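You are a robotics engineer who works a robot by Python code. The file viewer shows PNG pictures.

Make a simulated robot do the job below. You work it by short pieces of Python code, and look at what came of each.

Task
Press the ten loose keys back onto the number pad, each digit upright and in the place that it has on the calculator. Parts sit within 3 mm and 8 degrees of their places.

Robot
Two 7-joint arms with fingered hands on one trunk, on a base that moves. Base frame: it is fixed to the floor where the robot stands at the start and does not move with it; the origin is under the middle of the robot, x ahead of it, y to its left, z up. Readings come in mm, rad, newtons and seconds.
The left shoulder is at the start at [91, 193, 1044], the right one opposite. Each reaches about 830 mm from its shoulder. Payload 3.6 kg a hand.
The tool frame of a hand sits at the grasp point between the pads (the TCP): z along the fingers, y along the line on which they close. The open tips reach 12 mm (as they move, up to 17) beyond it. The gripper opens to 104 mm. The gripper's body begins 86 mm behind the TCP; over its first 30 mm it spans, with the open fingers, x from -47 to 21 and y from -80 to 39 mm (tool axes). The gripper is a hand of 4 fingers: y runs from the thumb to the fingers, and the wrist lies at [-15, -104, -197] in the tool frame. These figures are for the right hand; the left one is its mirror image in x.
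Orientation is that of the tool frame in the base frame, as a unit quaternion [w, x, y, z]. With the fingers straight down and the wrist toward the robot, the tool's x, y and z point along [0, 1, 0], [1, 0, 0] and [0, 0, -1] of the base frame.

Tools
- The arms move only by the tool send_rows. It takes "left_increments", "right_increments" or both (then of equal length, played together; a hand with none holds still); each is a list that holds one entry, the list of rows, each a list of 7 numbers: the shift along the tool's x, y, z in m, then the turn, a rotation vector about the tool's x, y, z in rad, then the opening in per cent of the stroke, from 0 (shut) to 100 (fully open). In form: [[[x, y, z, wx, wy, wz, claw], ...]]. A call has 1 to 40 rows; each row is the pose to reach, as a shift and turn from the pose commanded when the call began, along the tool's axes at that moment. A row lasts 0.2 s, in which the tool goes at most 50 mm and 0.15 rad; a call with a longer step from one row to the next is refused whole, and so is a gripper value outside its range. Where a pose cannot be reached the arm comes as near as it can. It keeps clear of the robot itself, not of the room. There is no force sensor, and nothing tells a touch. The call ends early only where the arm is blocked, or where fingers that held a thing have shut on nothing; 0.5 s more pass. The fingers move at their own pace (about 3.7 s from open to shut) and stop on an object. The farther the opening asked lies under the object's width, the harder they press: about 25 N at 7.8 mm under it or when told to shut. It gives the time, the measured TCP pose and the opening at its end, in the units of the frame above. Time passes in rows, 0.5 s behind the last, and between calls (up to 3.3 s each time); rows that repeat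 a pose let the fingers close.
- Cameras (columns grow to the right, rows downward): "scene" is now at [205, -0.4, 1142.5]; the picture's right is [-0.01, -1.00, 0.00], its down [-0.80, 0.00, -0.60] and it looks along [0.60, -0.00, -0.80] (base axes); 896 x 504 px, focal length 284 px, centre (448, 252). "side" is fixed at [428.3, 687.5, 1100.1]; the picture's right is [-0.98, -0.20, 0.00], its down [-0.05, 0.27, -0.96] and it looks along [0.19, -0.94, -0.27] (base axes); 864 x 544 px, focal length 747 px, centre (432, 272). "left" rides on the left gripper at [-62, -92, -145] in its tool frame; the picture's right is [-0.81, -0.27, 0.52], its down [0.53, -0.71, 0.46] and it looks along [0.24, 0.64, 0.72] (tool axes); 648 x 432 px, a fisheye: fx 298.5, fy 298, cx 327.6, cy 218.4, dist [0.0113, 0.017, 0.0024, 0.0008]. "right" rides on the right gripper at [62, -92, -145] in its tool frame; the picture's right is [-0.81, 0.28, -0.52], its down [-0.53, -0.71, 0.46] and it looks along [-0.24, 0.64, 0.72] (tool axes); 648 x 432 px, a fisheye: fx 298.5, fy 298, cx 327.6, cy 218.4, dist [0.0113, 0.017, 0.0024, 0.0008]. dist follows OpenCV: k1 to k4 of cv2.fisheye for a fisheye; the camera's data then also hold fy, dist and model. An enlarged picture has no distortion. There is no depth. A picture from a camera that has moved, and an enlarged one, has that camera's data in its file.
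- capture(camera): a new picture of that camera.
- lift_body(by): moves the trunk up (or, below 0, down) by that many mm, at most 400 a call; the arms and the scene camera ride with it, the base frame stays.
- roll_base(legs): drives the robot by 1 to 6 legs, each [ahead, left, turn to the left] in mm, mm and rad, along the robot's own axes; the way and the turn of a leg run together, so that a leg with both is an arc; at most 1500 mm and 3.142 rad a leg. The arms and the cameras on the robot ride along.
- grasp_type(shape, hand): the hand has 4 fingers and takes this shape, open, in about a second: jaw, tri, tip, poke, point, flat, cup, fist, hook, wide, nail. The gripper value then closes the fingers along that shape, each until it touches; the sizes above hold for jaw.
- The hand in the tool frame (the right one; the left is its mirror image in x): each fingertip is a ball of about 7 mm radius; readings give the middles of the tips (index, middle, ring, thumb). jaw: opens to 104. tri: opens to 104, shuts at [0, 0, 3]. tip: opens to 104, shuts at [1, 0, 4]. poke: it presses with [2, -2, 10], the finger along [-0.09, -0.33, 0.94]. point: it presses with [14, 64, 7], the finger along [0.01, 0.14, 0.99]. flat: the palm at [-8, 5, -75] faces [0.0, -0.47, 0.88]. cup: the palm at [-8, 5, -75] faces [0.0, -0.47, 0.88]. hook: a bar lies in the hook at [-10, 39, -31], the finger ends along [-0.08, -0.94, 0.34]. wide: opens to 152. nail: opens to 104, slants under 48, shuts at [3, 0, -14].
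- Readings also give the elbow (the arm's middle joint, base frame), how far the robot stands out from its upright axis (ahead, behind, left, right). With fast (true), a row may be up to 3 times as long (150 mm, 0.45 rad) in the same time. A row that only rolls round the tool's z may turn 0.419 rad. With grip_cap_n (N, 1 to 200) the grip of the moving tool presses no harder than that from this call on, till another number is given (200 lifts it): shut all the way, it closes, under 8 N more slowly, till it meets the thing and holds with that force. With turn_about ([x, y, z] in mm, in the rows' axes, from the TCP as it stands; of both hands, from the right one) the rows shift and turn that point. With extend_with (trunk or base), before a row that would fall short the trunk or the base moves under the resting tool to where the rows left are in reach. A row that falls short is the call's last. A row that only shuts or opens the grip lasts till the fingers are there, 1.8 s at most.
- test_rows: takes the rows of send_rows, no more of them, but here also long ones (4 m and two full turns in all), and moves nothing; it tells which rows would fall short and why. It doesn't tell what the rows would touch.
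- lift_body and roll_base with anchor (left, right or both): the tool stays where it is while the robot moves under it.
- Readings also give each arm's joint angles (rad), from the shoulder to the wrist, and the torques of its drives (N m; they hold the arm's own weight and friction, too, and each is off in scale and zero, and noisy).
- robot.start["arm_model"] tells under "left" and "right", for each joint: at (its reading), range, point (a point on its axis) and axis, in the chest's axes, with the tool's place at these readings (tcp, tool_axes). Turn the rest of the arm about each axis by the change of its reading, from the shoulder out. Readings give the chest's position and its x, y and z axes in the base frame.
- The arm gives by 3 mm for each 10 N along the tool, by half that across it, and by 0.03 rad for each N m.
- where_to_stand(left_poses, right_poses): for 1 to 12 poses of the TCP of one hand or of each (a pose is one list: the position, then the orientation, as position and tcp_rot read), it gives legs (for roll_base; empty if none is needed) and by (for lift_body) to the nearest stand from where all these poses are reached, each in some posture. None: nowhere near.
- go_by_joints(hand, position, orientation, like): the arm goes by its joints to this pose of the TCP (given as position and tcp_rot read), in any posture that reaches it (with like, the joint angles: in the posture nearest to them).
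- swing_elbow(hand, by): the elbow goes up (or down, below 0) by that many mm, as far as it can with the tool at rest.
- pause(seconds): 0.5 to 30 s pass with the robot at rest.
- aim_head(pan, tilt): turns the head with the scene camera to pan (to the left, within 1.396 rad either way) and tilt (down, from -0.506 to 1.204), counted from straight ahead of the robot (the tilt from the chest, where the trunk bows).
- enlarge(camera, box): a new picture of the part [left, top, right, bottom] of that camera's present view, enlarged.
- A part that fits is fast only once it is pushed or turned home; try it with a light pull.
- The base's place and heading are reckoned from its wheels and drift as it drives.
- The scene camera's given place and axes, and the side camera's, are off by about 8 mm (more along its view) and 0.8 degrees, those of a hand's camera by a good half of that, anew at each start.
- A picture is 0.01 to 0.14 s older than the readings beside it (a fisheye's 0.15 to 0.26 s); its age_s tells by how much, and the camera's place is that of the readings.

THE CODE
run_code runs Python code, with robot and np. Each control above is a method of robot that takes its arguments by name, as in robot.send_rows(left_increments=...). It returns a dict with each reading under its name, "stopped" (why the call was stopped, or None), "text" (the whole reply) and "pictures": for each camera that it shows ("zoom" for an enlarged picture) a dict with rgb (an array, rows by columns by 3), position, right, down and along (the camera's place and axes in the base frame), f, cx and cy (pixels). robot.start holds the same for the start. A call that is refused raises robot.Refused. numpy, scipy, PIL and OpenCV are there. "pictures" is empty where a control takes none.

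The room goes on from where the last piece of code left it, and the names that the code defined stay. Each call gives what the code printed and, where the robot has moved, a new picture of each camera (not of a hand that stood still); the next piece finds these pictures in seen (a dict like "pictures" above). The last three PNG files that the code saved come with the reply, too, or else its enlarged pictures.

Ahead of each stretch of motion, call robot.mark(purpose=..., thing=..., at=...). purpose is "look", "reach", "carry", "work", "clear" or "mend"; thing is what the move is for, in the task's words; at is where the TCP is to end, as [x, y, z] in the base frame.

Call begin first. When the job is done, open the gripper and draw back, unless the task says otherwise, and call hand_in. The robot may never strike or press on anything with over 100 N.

Request:
begin()

```text
The code runs in /workdir/runs/start0.
t: 0.0
left_position: [452.8, 174.2, 991.5]
left_tcp_rot: [0.0, 0.707, 0.707, -0.001]
left_finger_gap: 103.9
left_shape: jaw
left_fingertips: [[-6.5, 57.0, 3.4], [11.0, 58.9, 4.0], [28.3, 60.0, 0.2], [-0.5, -58.8, 2.6]]
left_joint angles: [1.953, 0.866, -0.688, 2.318, 1.246, -2.011, 1.133]
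left_joint torques: [12.3, 0.45, 4.96, -1.75, -0.46, 0.48, 0.08]
left_elbow: [308.1, 416.7, 1015.6]
right_position: [523.9, -213.9, 1032.2]
right_tcp_rot: [0.0, 0.707, 0.707, -0.001]
right_finger_gap: 103.8
right_shape: jaw
right_fingertips: [[6.4, 58.0, 2.9], [-11.3, 59.7, 3.8], [-27.9, 58.5, -0.6], [-0.7, -59.2, 2.0]]
right_joint angles: [2.047, 0.852, -0.714, 1.983, -1.962, 1.932, -2.302]
right_joint torques: [11.16, 1.07, 5.44, -0.23, -0.46, -0.56, 0.04]
right_elbow: [313.5, -413.6, 1033.9]
trunk travel left (down, up): [-272.0, 264.0]
robot x, y, heading: [0.5, -0.7, 0.002]
stands out: [599.0, 289.0, 493.0, 493.0]
chest position: [75.7, 0.1, 1055.0]
chest axes: [[0.8129, 0.0, -0.5824], [0.0, 1.0, 0.0], [0.5824, 0.0, 0.8129]]
head pan, tilt: [-0.005, 0.922]
at 0 s; pictures: scene, right, left, side
```

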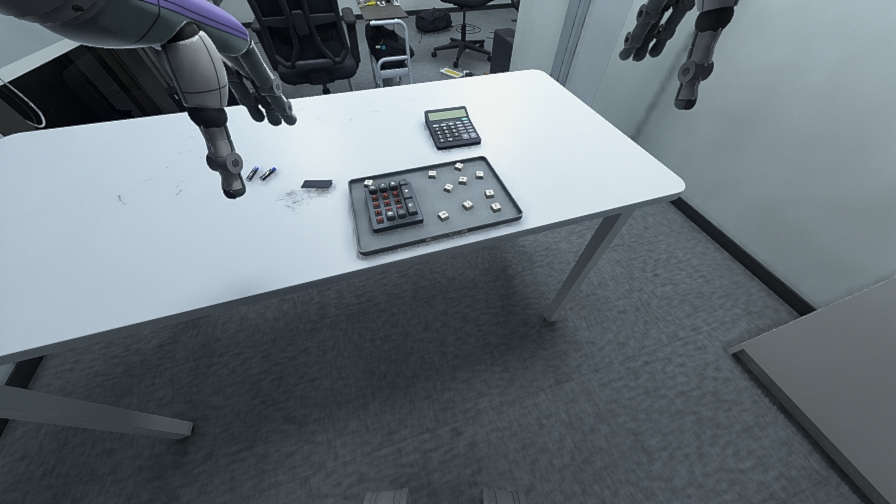

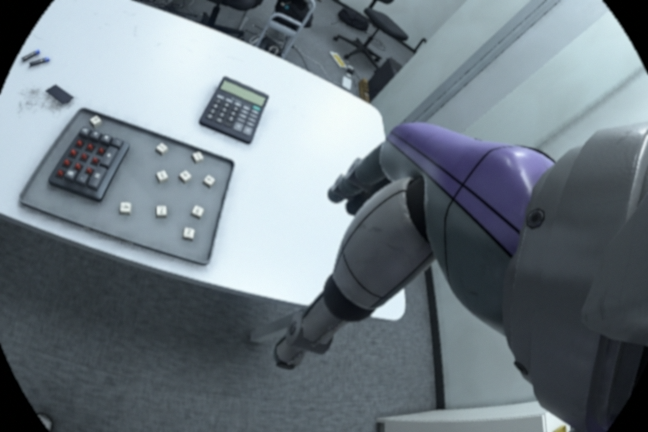

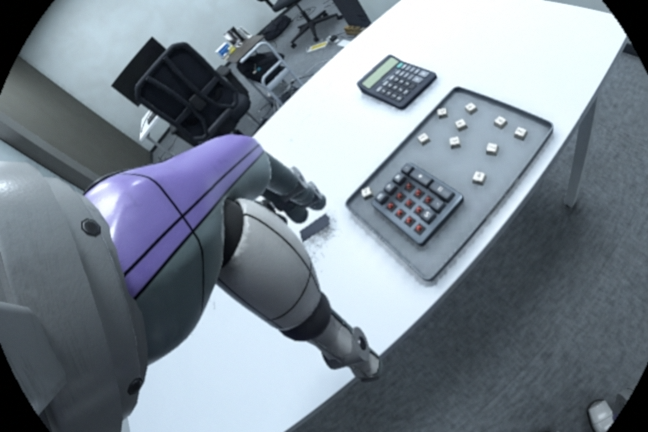

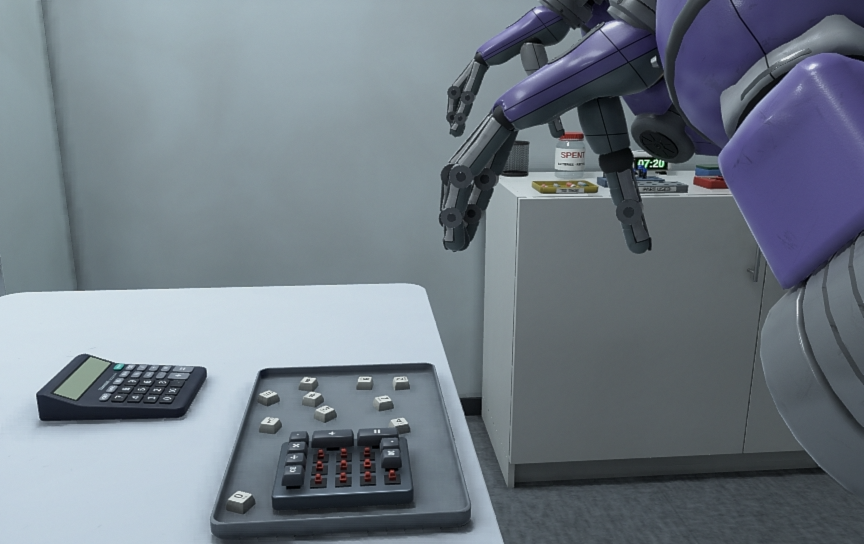

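```python
from PIL import Image
import cv2, pickle
print(robot.start.keys())
for k,v in robot.start['pictures'].items():
    print(k,{a:b for a,b in v.items() if a!='rgb'})
print(robot.start['arm_model'])
Z={}
def enl(cam,box,name):
    r=robot.enlarge(camera=cam,box=box)
    p=r['pictures']['zoom']
    Z[name]=p
    Image.fromarray(p['rgb']).save(name+'.png')
    print(name,p['rgb'].shape,{a:b for a,b in p.items() if a!='rgb'})
    return p
enl('scene',[340,140,530,260],'s_tray')
enl('scene',[410,98,500,156],'s_calc')
enl('side',[200,350,480,544],'d_tray')
```

```text
dict_keys(['stopped', 'text', 't', 'left_position', 'left_tcp_rot', 'left_finger_gap', 'left_shape', 'left_fingertips', 'left_joint angles', 'left_joint torques', 'left_elbow', 'right_position', 'right_tcp_rot', 'right_finger_gap', 'right_shape', 'right_fingertips', 'right_joint angles', 'right_joint torques', 'right_elbow', 'trunk travel left (down, up)', 'robot x, y, heading', 'stands out', 'chest position', 'chest axes', 'head pan, tilt', 'pictures', 'arm_model'])
scene {'position': array([ 2.0500e+02, -4.0000e-01,  1.1425e+03]), 'right': array([-0.0052, -1.    ,  0.    ]), 'down': array([-0.7967,  0.0041, -0.6043]), 'along': array([ 0.6043, -0.0031, -0.7968]), 'f': 284.5, 'cx': 448.0, 'cy': 252.0, 'age_s': 0.045}
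right {'position': array([ 430.3, -153.2, 1178. ]), 'right': array([ 0.273 , -0.8105,  0.5184]), 'down': array([-0.7137, -0.5319, -0.4557]), 'along': array([ 0.645 , -0.2456, -0.7236]), 'f': 298.5, 'cx': 327.6, 'cy': 218.4, 'fy': 298.0, 'dist': array([0.0113, 0.017 , 0.0024, 0.0008]), 'model': 'fisheye', 'age_s': 0.19}
left {'position': array([ 360. ,  113.2, 1136.5]), 'right': array([-0.2762, -0.8108, -0.516 ]), 'down': array([-0.7142,  0.5324, -0.4543]), 'along': array([ 0.6431,  0.2431, -0.7262]), 'f': 298.5, 'cx': 327.6, 'cy': 218.4, 'fy': 298.0, 'dist': array([0.0113, 0.017 , 0.0024, 0.0008]), 'model': 'fisheye', 'age_s': 0.222}
side {'position': array([ 428.3,  687.5, 1100.1]), 'right': array([-0.9807, -0.1958,  0.    ]), 'down': array([-0.0532,  0.2663, -0.9624]), 'along': array([ 0.1884, -0.9438, -0.2716]), 'f': 747.3, 'cx': 432.0, 'cy': 272.0, 'age_s': 0.04}
{'left': {'at': [1.95285, 0.86551, -0.68766, 2.31832, 1.24651, -2.0101, 1.13359], 'range': [[-1.15192, 2.96706], [-0.40143, 2.56563], [-2.56563, 2.56563], [0.03491, 2.51327], [-2.86234, 2.86234], [-2.00713, 2.00713], [-3.00197, 3.00197]], 'point': [[20.0, 124.6, 0.0], [20.0, 192.6, 0.0], [76.3, 263.9, 22.6], [212.3, 418.2, 101.6], [201.5, 350.8, 170.0], [144.5, 190.3, 266.7], [197.0, 190.3, 250.2]], 'axis': [[0.0, -1.0, 0.0], [-0.3729, 0.0, 0.9279], [-0.6015, -0.7615, -0.2417], [0.7826, -0.5009, -0.3696], [0.2913, 0.8194, -0.4937], [-0.2721, -0.4238, -0.8639], [-0.9539, 0.0008, 0.3]], 'slides': [False, False, False, False, False, False, False], 'tcp': [344.1, 175.1, 167.0], 'tool_axes': [[0.0007, 1.0, -0.0006], [0.8137, -0.0002, 0.5813], [0.5813, -0.0009, -0.8137]]}, 'right': {'at': [2.04814, 0.85137, -0.71384, 1.98269, -1.96158, 1.93278, -2.30157], 'range': [[-1.15192, 2.96706], [-0.40143, 2.56563], [-2.56563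, 2.56563], [0.03491, 2.51327], [-2.86234, 2.86234], [-2.00713, 2.00713], [-3.00197, 3.00197]], 'point': [[20.0, -124.6, 0.0], [20.0, -192.6, 0.0], [74.8, -263.0, 28.3], [205.2, -414.7, 120.6], [207.9, -365.6, 203.8], [178.3, -229.2, 341.2], [230.7, -229.2, 324.8]], 'axis': [[0.0, -1.0, 0.0], [0.4594, 0.0, -0.8882], [0.5853, -0.7522, 0.3027], [-0.8058, -0.498, 0.3204], [-0.1516, 0.6965, 0.7014], [-0.2223, 0.6674, -0.7108], [0.9544, -0.0001, -0.2985]], 'slides': [False, False, False, False, False, False, False], 'tcp': [378.1, -214.2, 241.7], 'tool_axes': [[0.0, 1.0, -0.0002], [0.8128, 0.0001, 0.5826], [0.5826, -0.0001, -0.8128]]}}
s_tray (504, 896, 3) {'position': array([ 2.0500e+02, -4.0000e-01,  1.1425e+03]), 'right': array([-0.0052, -1.    ,  0.    ]), 'down': array([-0.7967,  0.0041, -0.6043]), 'along': array([ 0.6043, -0.0031, -0.7968]), 'f': 1194.8, 'cx': 502.6, 'cy': 470.4, 'age_s': 0.045}
s_calc (504, 896, 3) {'position': array([ 2.0500e+02, -4.0000e-01,  1.1425e+03]), 'right': array([-0.0052, -1.    ,  0.    ]), 'down': array([-0.7967,  0.0041, -0.6043]), 'along': array([ 0.6043, -0.0031, -0.7968]), 'f': 2471.9, 'cx': 387.2, 'cy': 1338.2, 'age_s': 0.045}
d_tray (544, 864, 3) {'position': array([ 428.3,  687.5, 1100.1]), 'right': array([-0.9807, -0.1958,  0.    ]), 'down': array([-0.0532,  0.2663, -0.9624]), 'along': array([ 0.1884, -0.9438, -0.2716]), 'f': 2095.6, 'cx': 690.0, 'cy': -218.7, 'age_s': 0.04}
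at 0 s; pictures: s_tray.png, s_calc.png, d_tray.png
```

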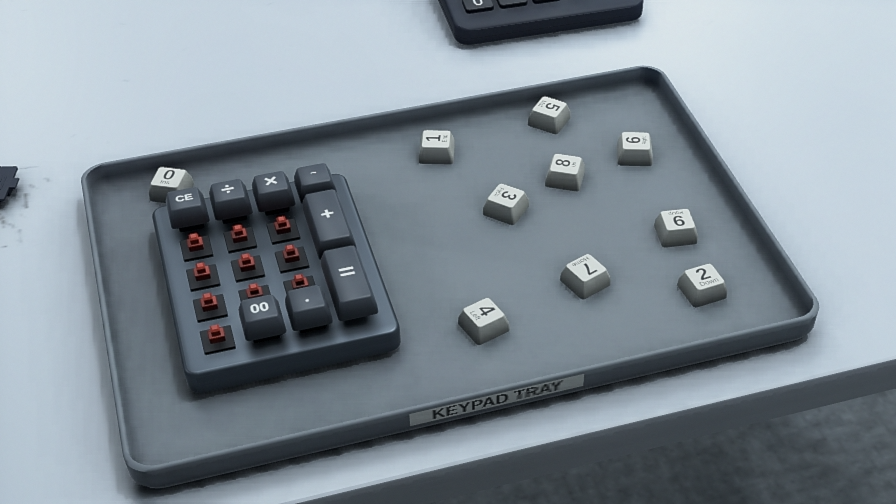

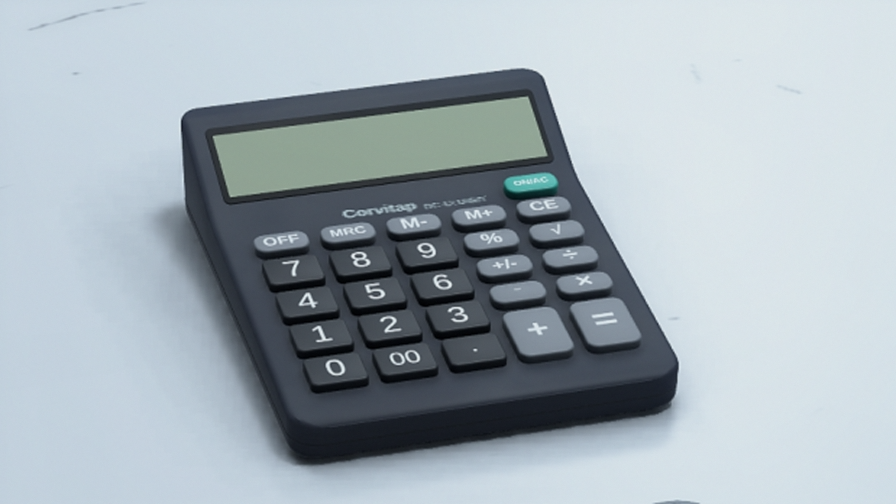

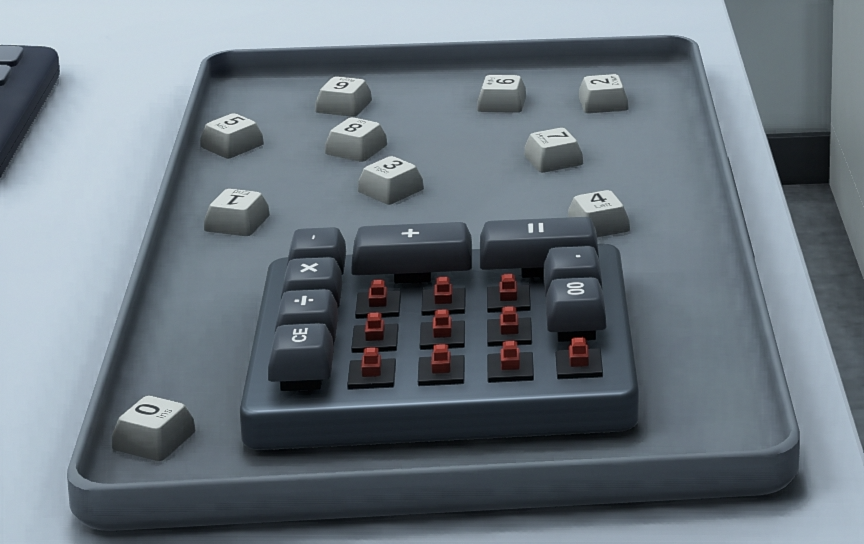

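```python
def enl(cam,box,name,save=True,up=1,pr=False):
    r=robot.enlarge(camera=cam,box=[int(round(b)) for b in box])
    p=r['pictures']['zoom']
    Z[name]=p
    if save:
        im=Image.fromarray(p['rgb'])
        if up!=1: im=im.resize((int(im.width*up),int(im.height*up)),Image.LANCZOS)
        im.save(name+'.png')
    if pr: print(name,p['rgb'].shape,{a:b for a,b in p.items() if a!='rgb'})
    return p
enl('scene',[410,155,525,225],'s_keys',up=2,pr=True)
enl('scene',[345,172,455,238],'s_pad',up=2,pr=True)
enl('side',[255,365,420,445],'d_keys',up=2,pr=True)
```

```text
s_keys (504, 896, 3) {'position': array([ 2.0500e+02, -4.0000e-01,  1.1425e+03]), 'right': array([-0.0052, -1.    ,  0.    ]), 'down': array([-0.7967,  0.0041, -0.6043]), 'along': array([ 0.6043, -0.0031, -0.7968]), 'f': 2048.2, 'cx': 307.6, 'cy': 698.4, 'age_s': 0.045}
s_pad (504, 896, 3) {'position': array([ 2.0500e+02, -4.0000e-01,  1.1425e+03]), 'right': array([-0.0052, -1.    ,  0.    ]), 'down': array([-0.7967,  0.0041, -0.6043]), 'along': array([ 0.6043, -0.0031, -0.7968]), 'f': 2172.3, 'cx': 814.5, 'cy': 610.9, 'age_s': 0.045}
d_keys (544, 864, 3) {'position': array([ 428.3,  687.5, 1100.1]), 'right': array([-0.9807, -0.1958,  0.    ]), 'down': array([-0.0532,  0.2663, -0.9624]), 'along': array([ 0.1884, -0.9438, -0.2716]), 'f': 3913.2, 'cx': 926.8, 'cy': -424.4, 'age_s': 0.04}
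at 0 s; pictures: s_keys.png, s_pad.png, d_keys.png
```

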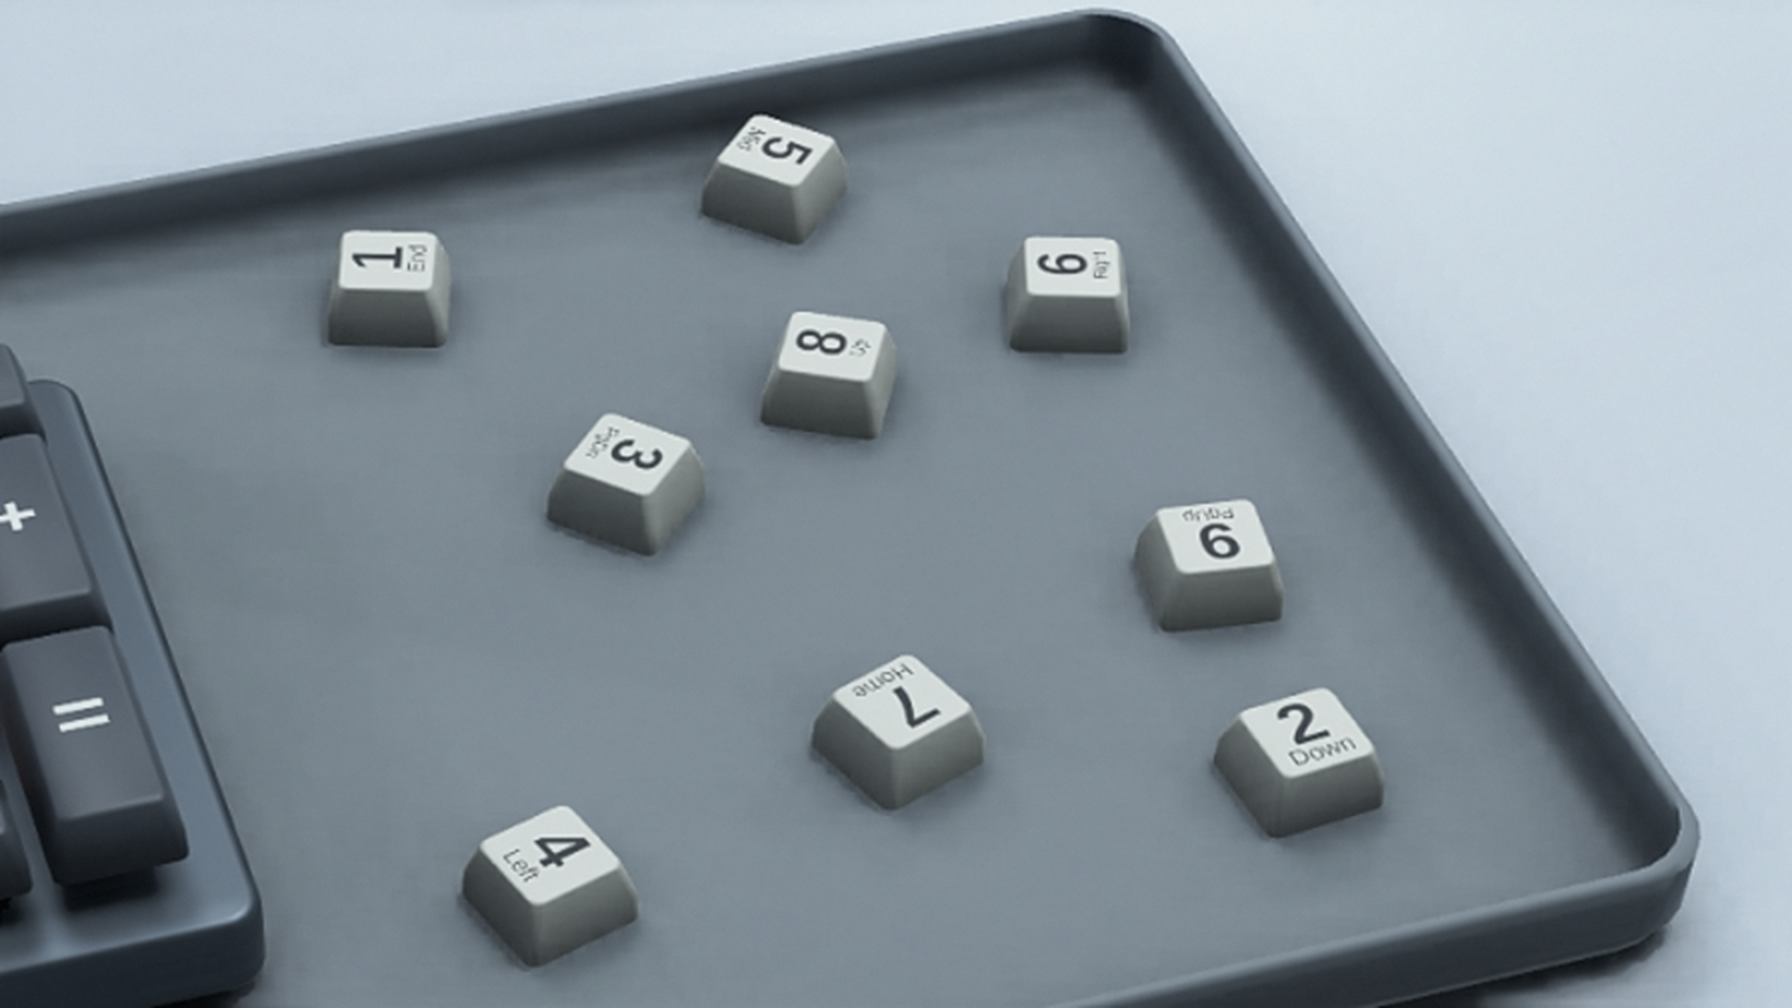

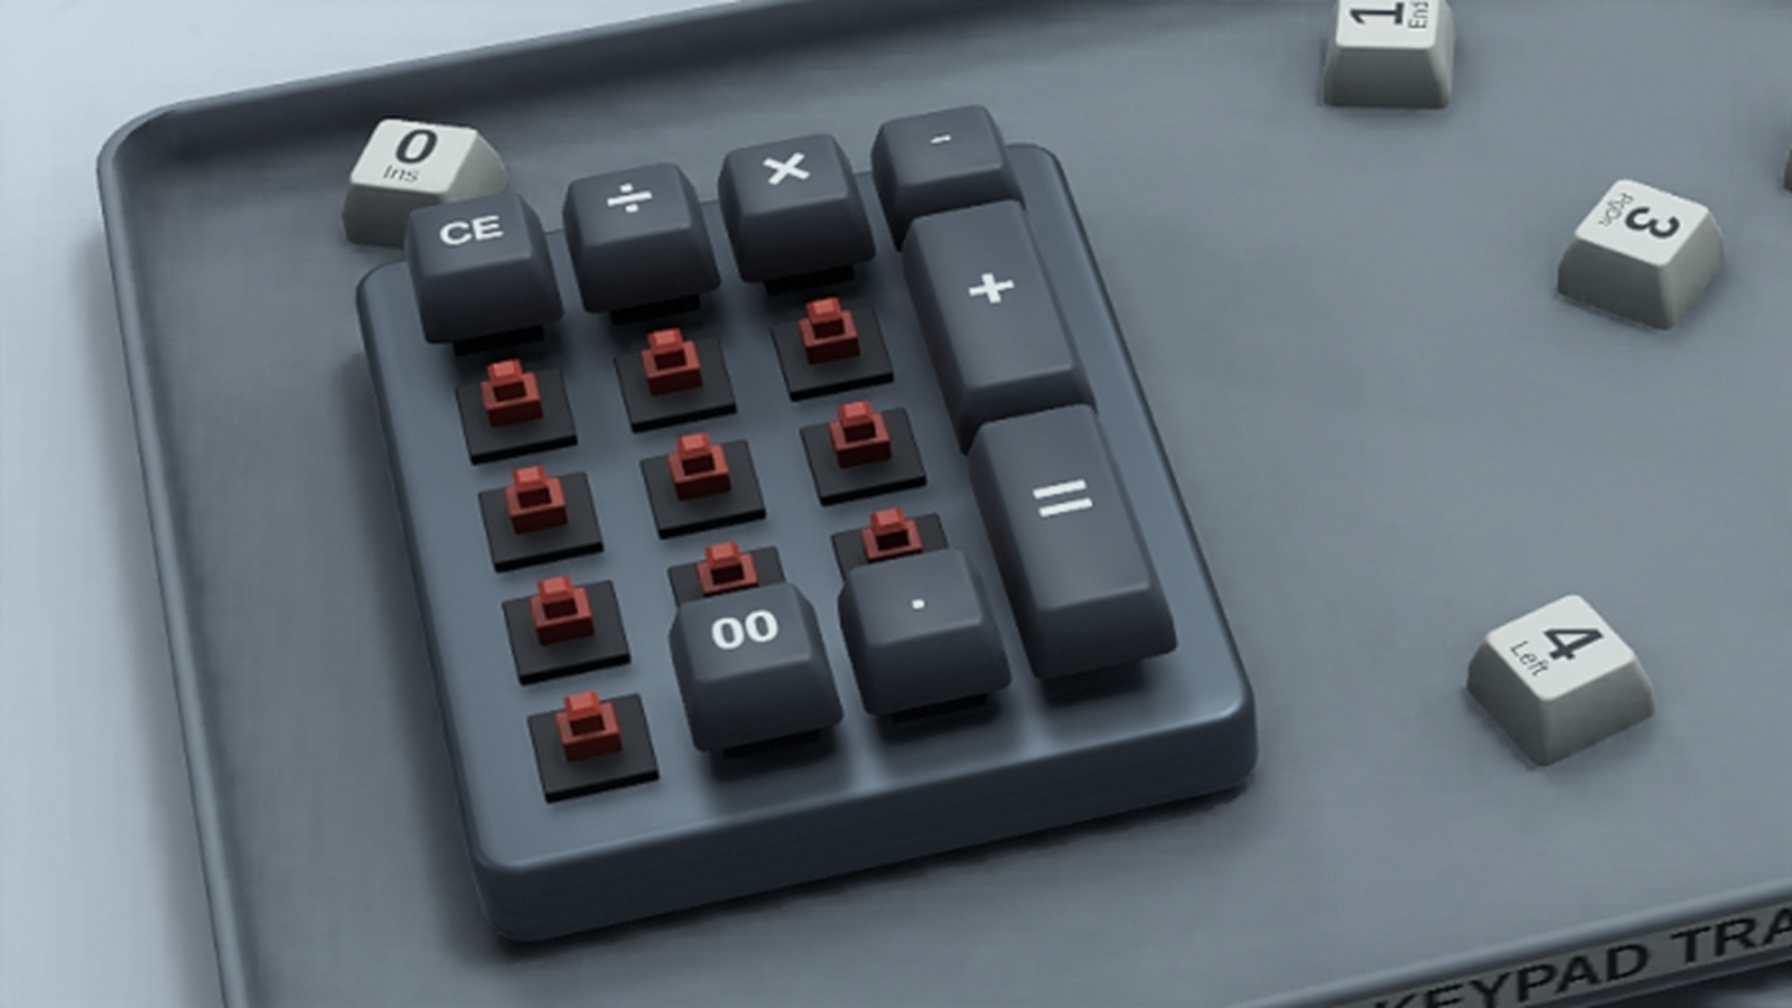

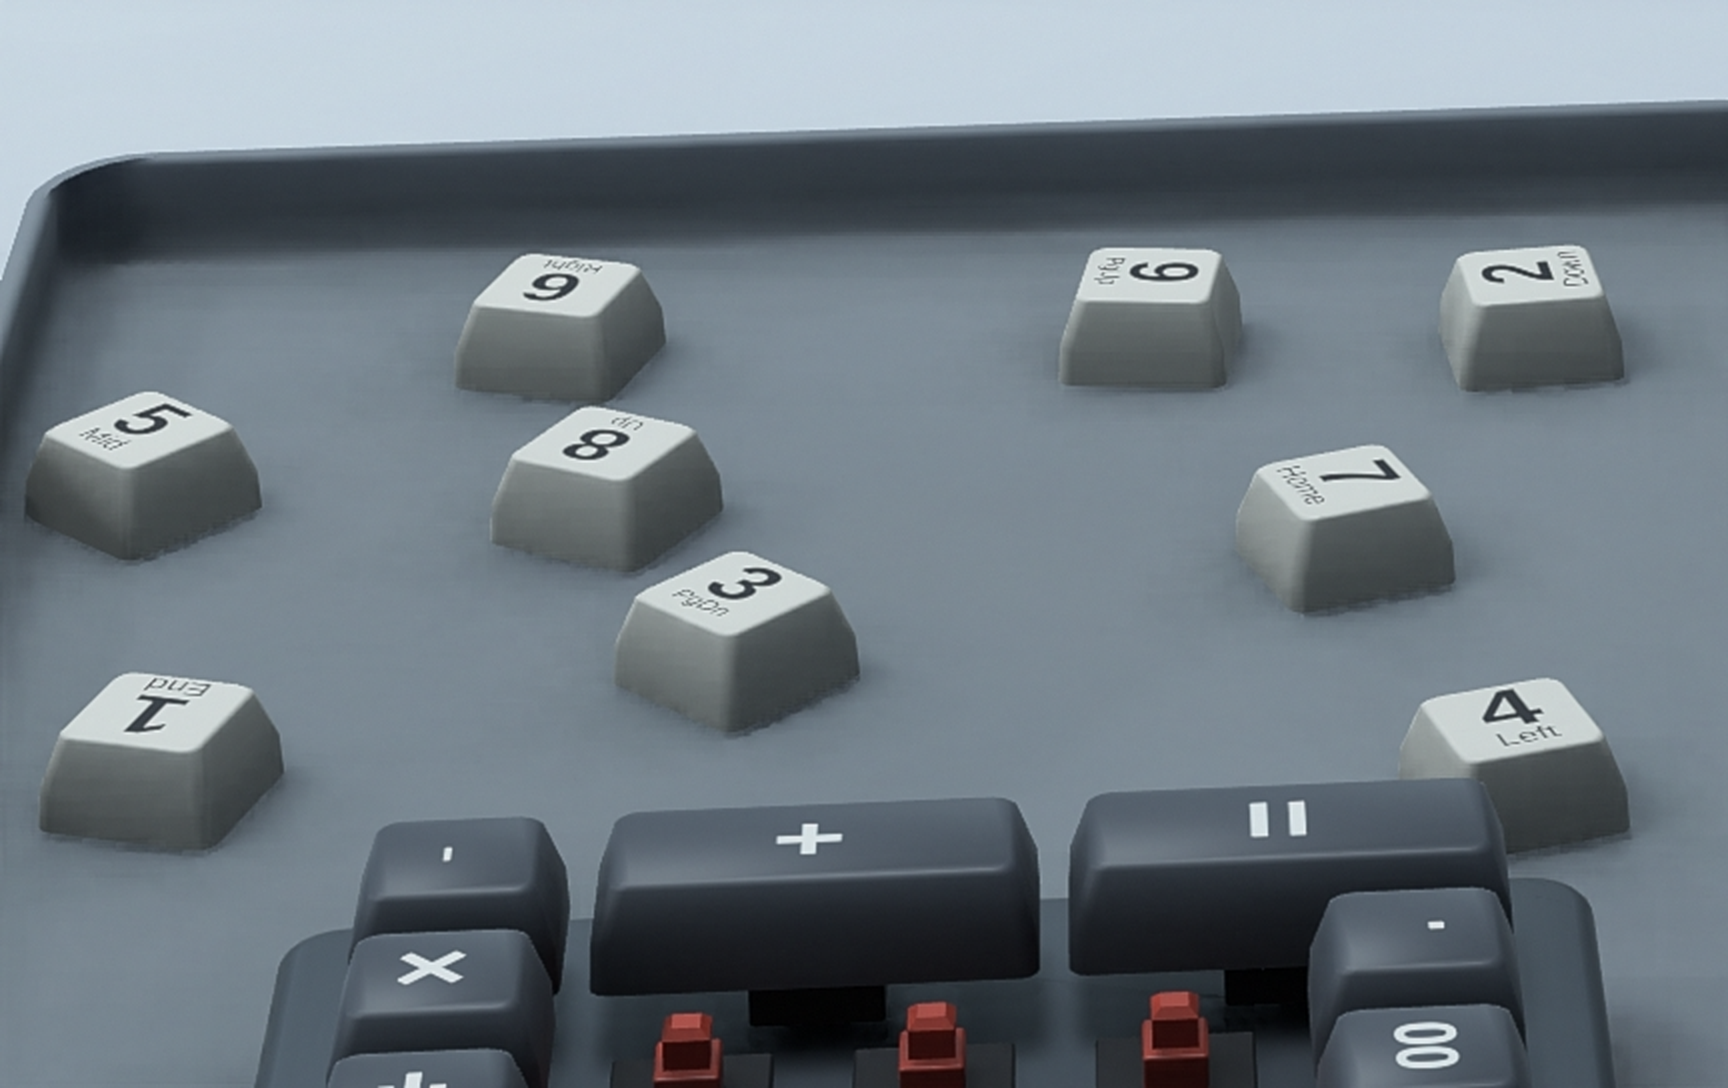

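```python
enl('side',[262,420,425,522],'d_pad',up=2,pr=True)
enl('side',[420,100,680,264],'d_hand',up=2,pr=True)
enl('side',[200,450,344,540],'d_zero',up=2,pr=True)
```

```text
d_pad (544, 864, 3) {'position': array([ 428.3,  687.5, 1100.1]), 'right': array([-0.9807, -0.1958,  0.    ]), 'down': array([-0.0532,  0.2663, -0.9624]), 'along': array([ 0.1884, -0.9438, -0.2716]), 'f': 3961.2, 'cx': 901.1, 'cy': -782.8, 'age_s': 0.04}
d_hand (544, 864, 3) {'position': array([ 428.3,  687.5, 1100.1]), 'right': array([-0.9807, -0.1958,  0.    ]), 'down': array([-0.0532,  0.2663, -0.9624]), 'along': array([ 0.1884, -0.9438, -0.2716]), 'f': 2478.9, 'cx': 40.6, 'cy': 570.5, 'age_s': 0.04}
d_zero (544, 864, 3) {'position': array([ 428.3,  687.5, 1100.1]), 'right': array([-0.9807, -0.1958,  0.    ]), 'down': array([-0.0532,  0.2663, -0.9624]), 'along': array([ 0.1884, -0.9438, -0.2716]), 'f': 4483.9, 'cx': 1392.0, 'cy': -1066.0, 'age_s': 0.04}
at 0 s; pictures: d_pad.png, d_hand.png, d_zero.png
```

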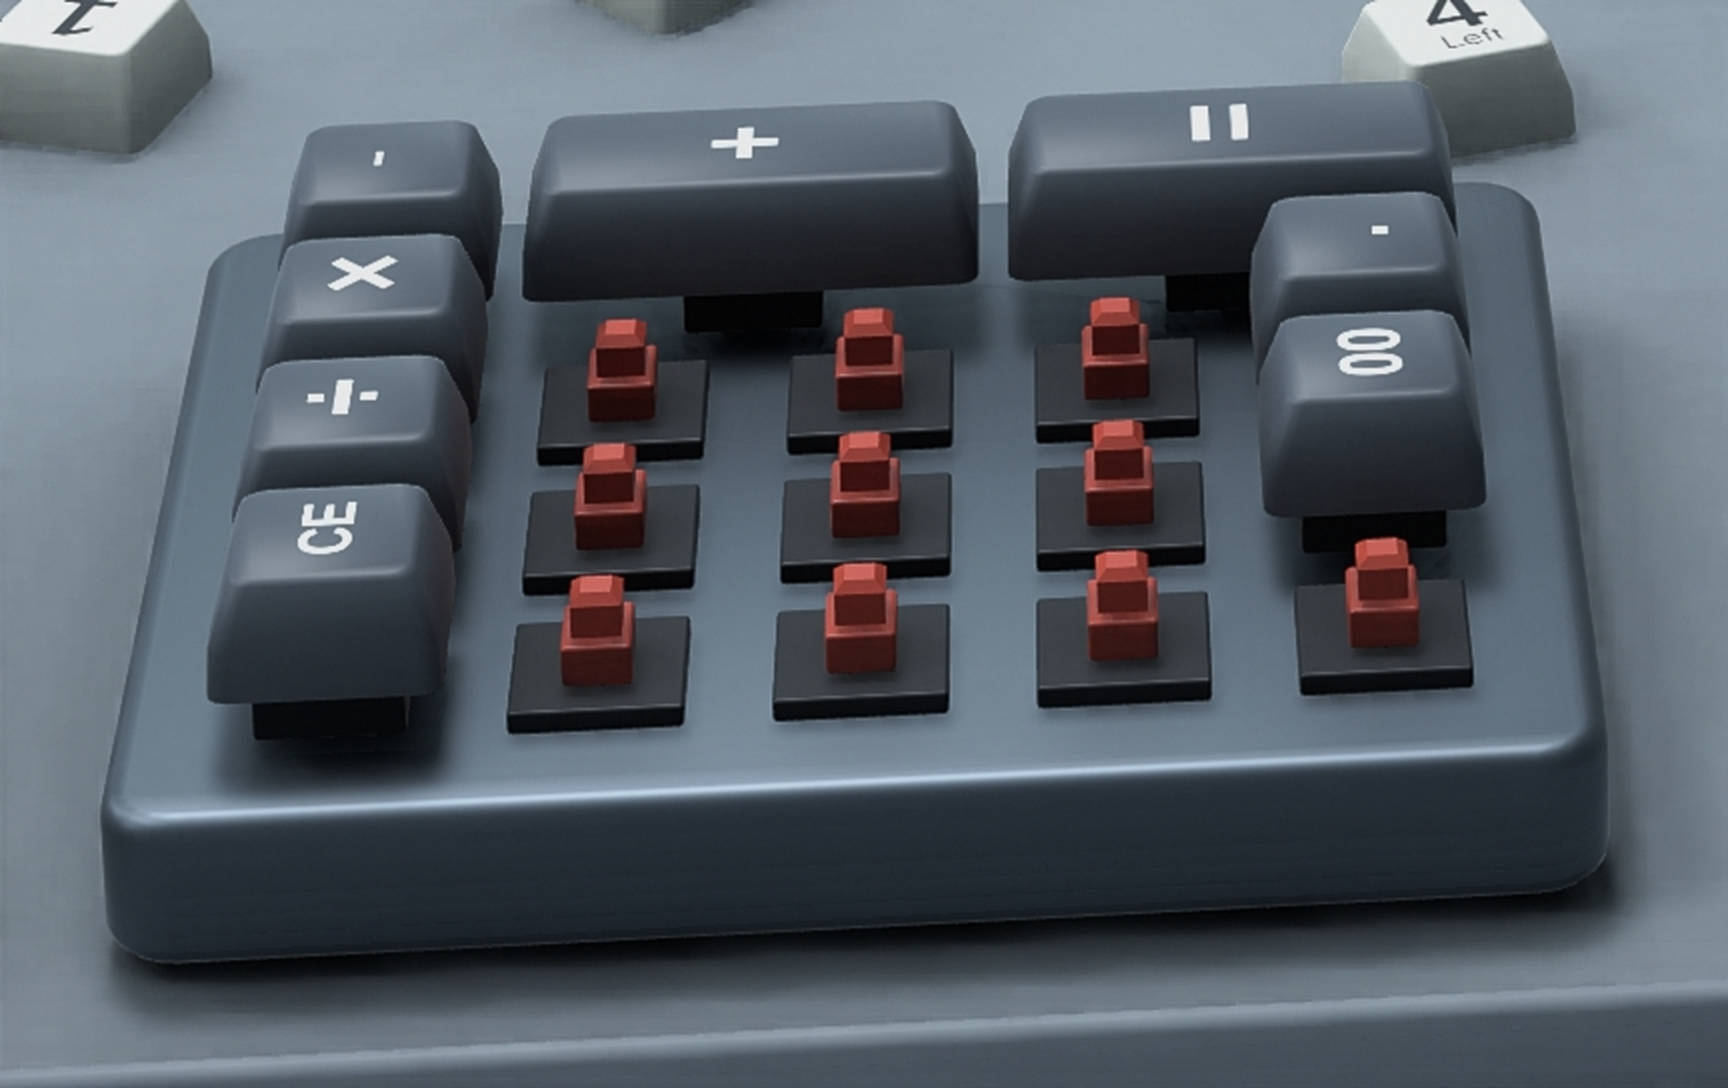

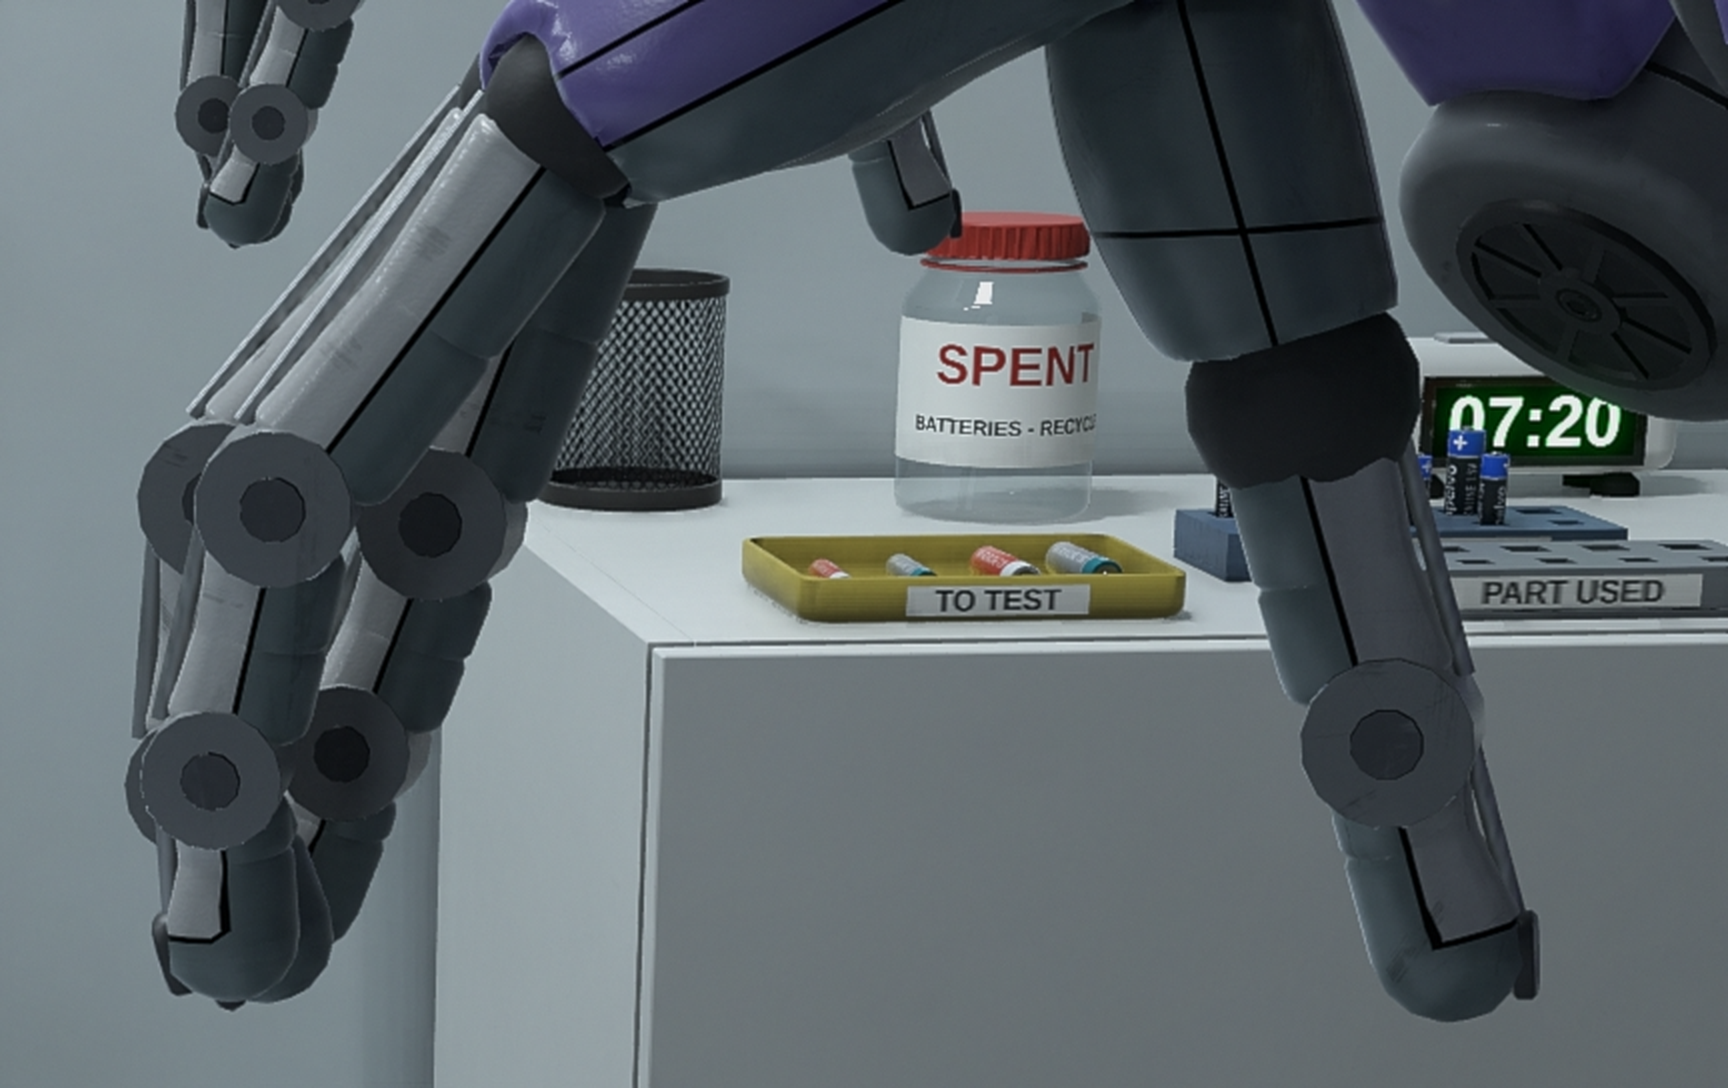

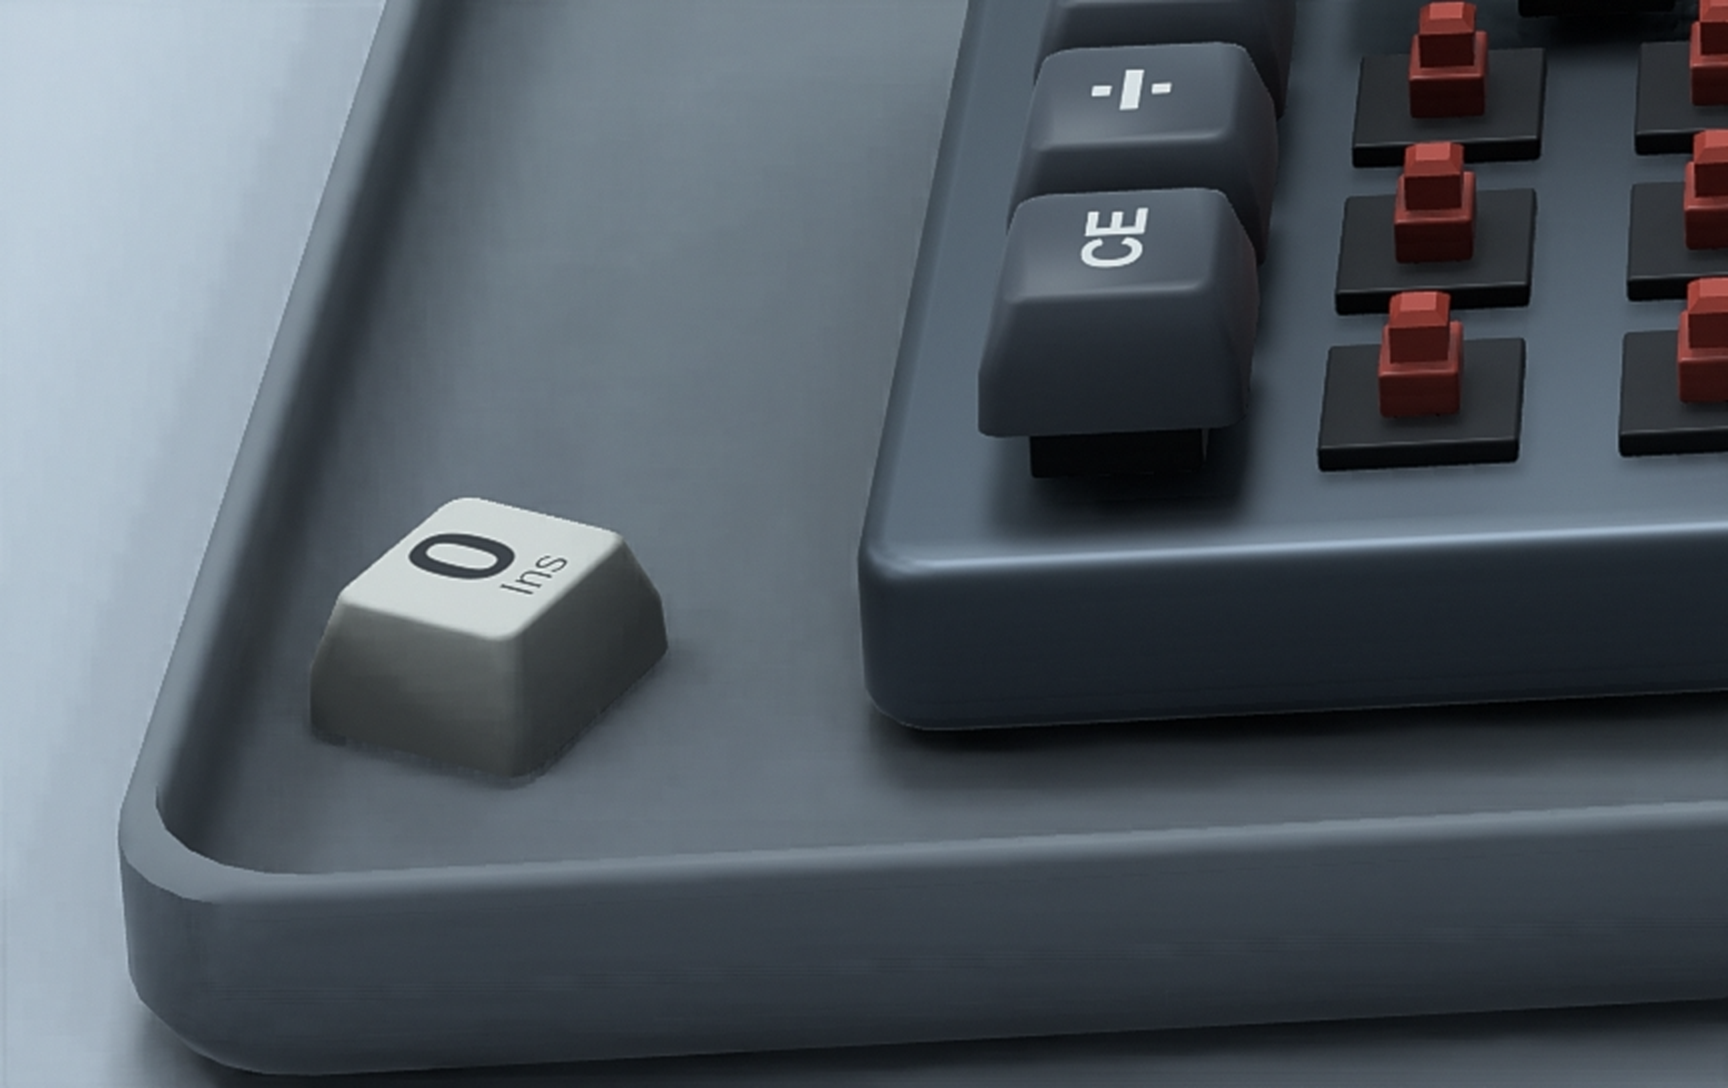

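```python
enl('right',[105,135,240,245],'r_keys',up=2,pr=True)
enl('right',[35,108,150,205],'r_pad',up=2,pr=True)
enl('left',[352,155,480,248],'l_pad',up=2,pr=True)
enl('left',[408,95,540,190],'l_keys',save=False,pr=True)
```

```text
r_keys (648, 648, 3) {'position': array([ 430.3, -153.2, 1178. ]), 'right': array([ 0.273 , -0.8105,  0.5184]), 'down': array([-0.7137, -0.5319, -0.4557]), 'along': array([ 0.645 , -0.2456, -0.7236]), 'f': 1022.8, 'cx': 957.2, 'cy': 447.7, 'age_s': 0.19}
r_pad (648, 648, 3) {'position': array([ 430.3, -153.2, 1178. ]), 'right': array([ 0.273 , -0.8105,  0.5184]), 'down': array([-0.7137, -0.5319, -0.4557]), 'along': array([ 0.645 , -0.2456, -0.7236]), 'f': 779.4, 'cx': 1171.5, 'cy': 565.2, 'age_s': 0.19}
l_pad (648, 648, 3) {'position': array([ 360. ,  113.2, 1136.5]), 'right': array([-0.2762, -0.8108, -0.516 ]), 'down': array([-0.7142,  0.5324, -0.4543]), 'along': array([ 0.6431,  0.2431, -0.7262]), 'f': 1339.3, 'cx': -110.3, 'cy': 408.8, 'age_s': 0.222}
l_keys (648, 648, 3) {'position': array([ 360. ,  113.2, 1136.5]), 'right': array([-0.2762, -0.8108, -0.516 ]), 'down': array([-0.7142,  0.5324, -0.4543]), 'along': array([ 0.6431,  0.2431, -0.7262]), 'f': 1025.0, 'cx': -283.7, 'cy': 645.1, 'age_s': 0.222}
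at 0 s; pictures: r_keys.png, r_pad.png, l_pad.png
```

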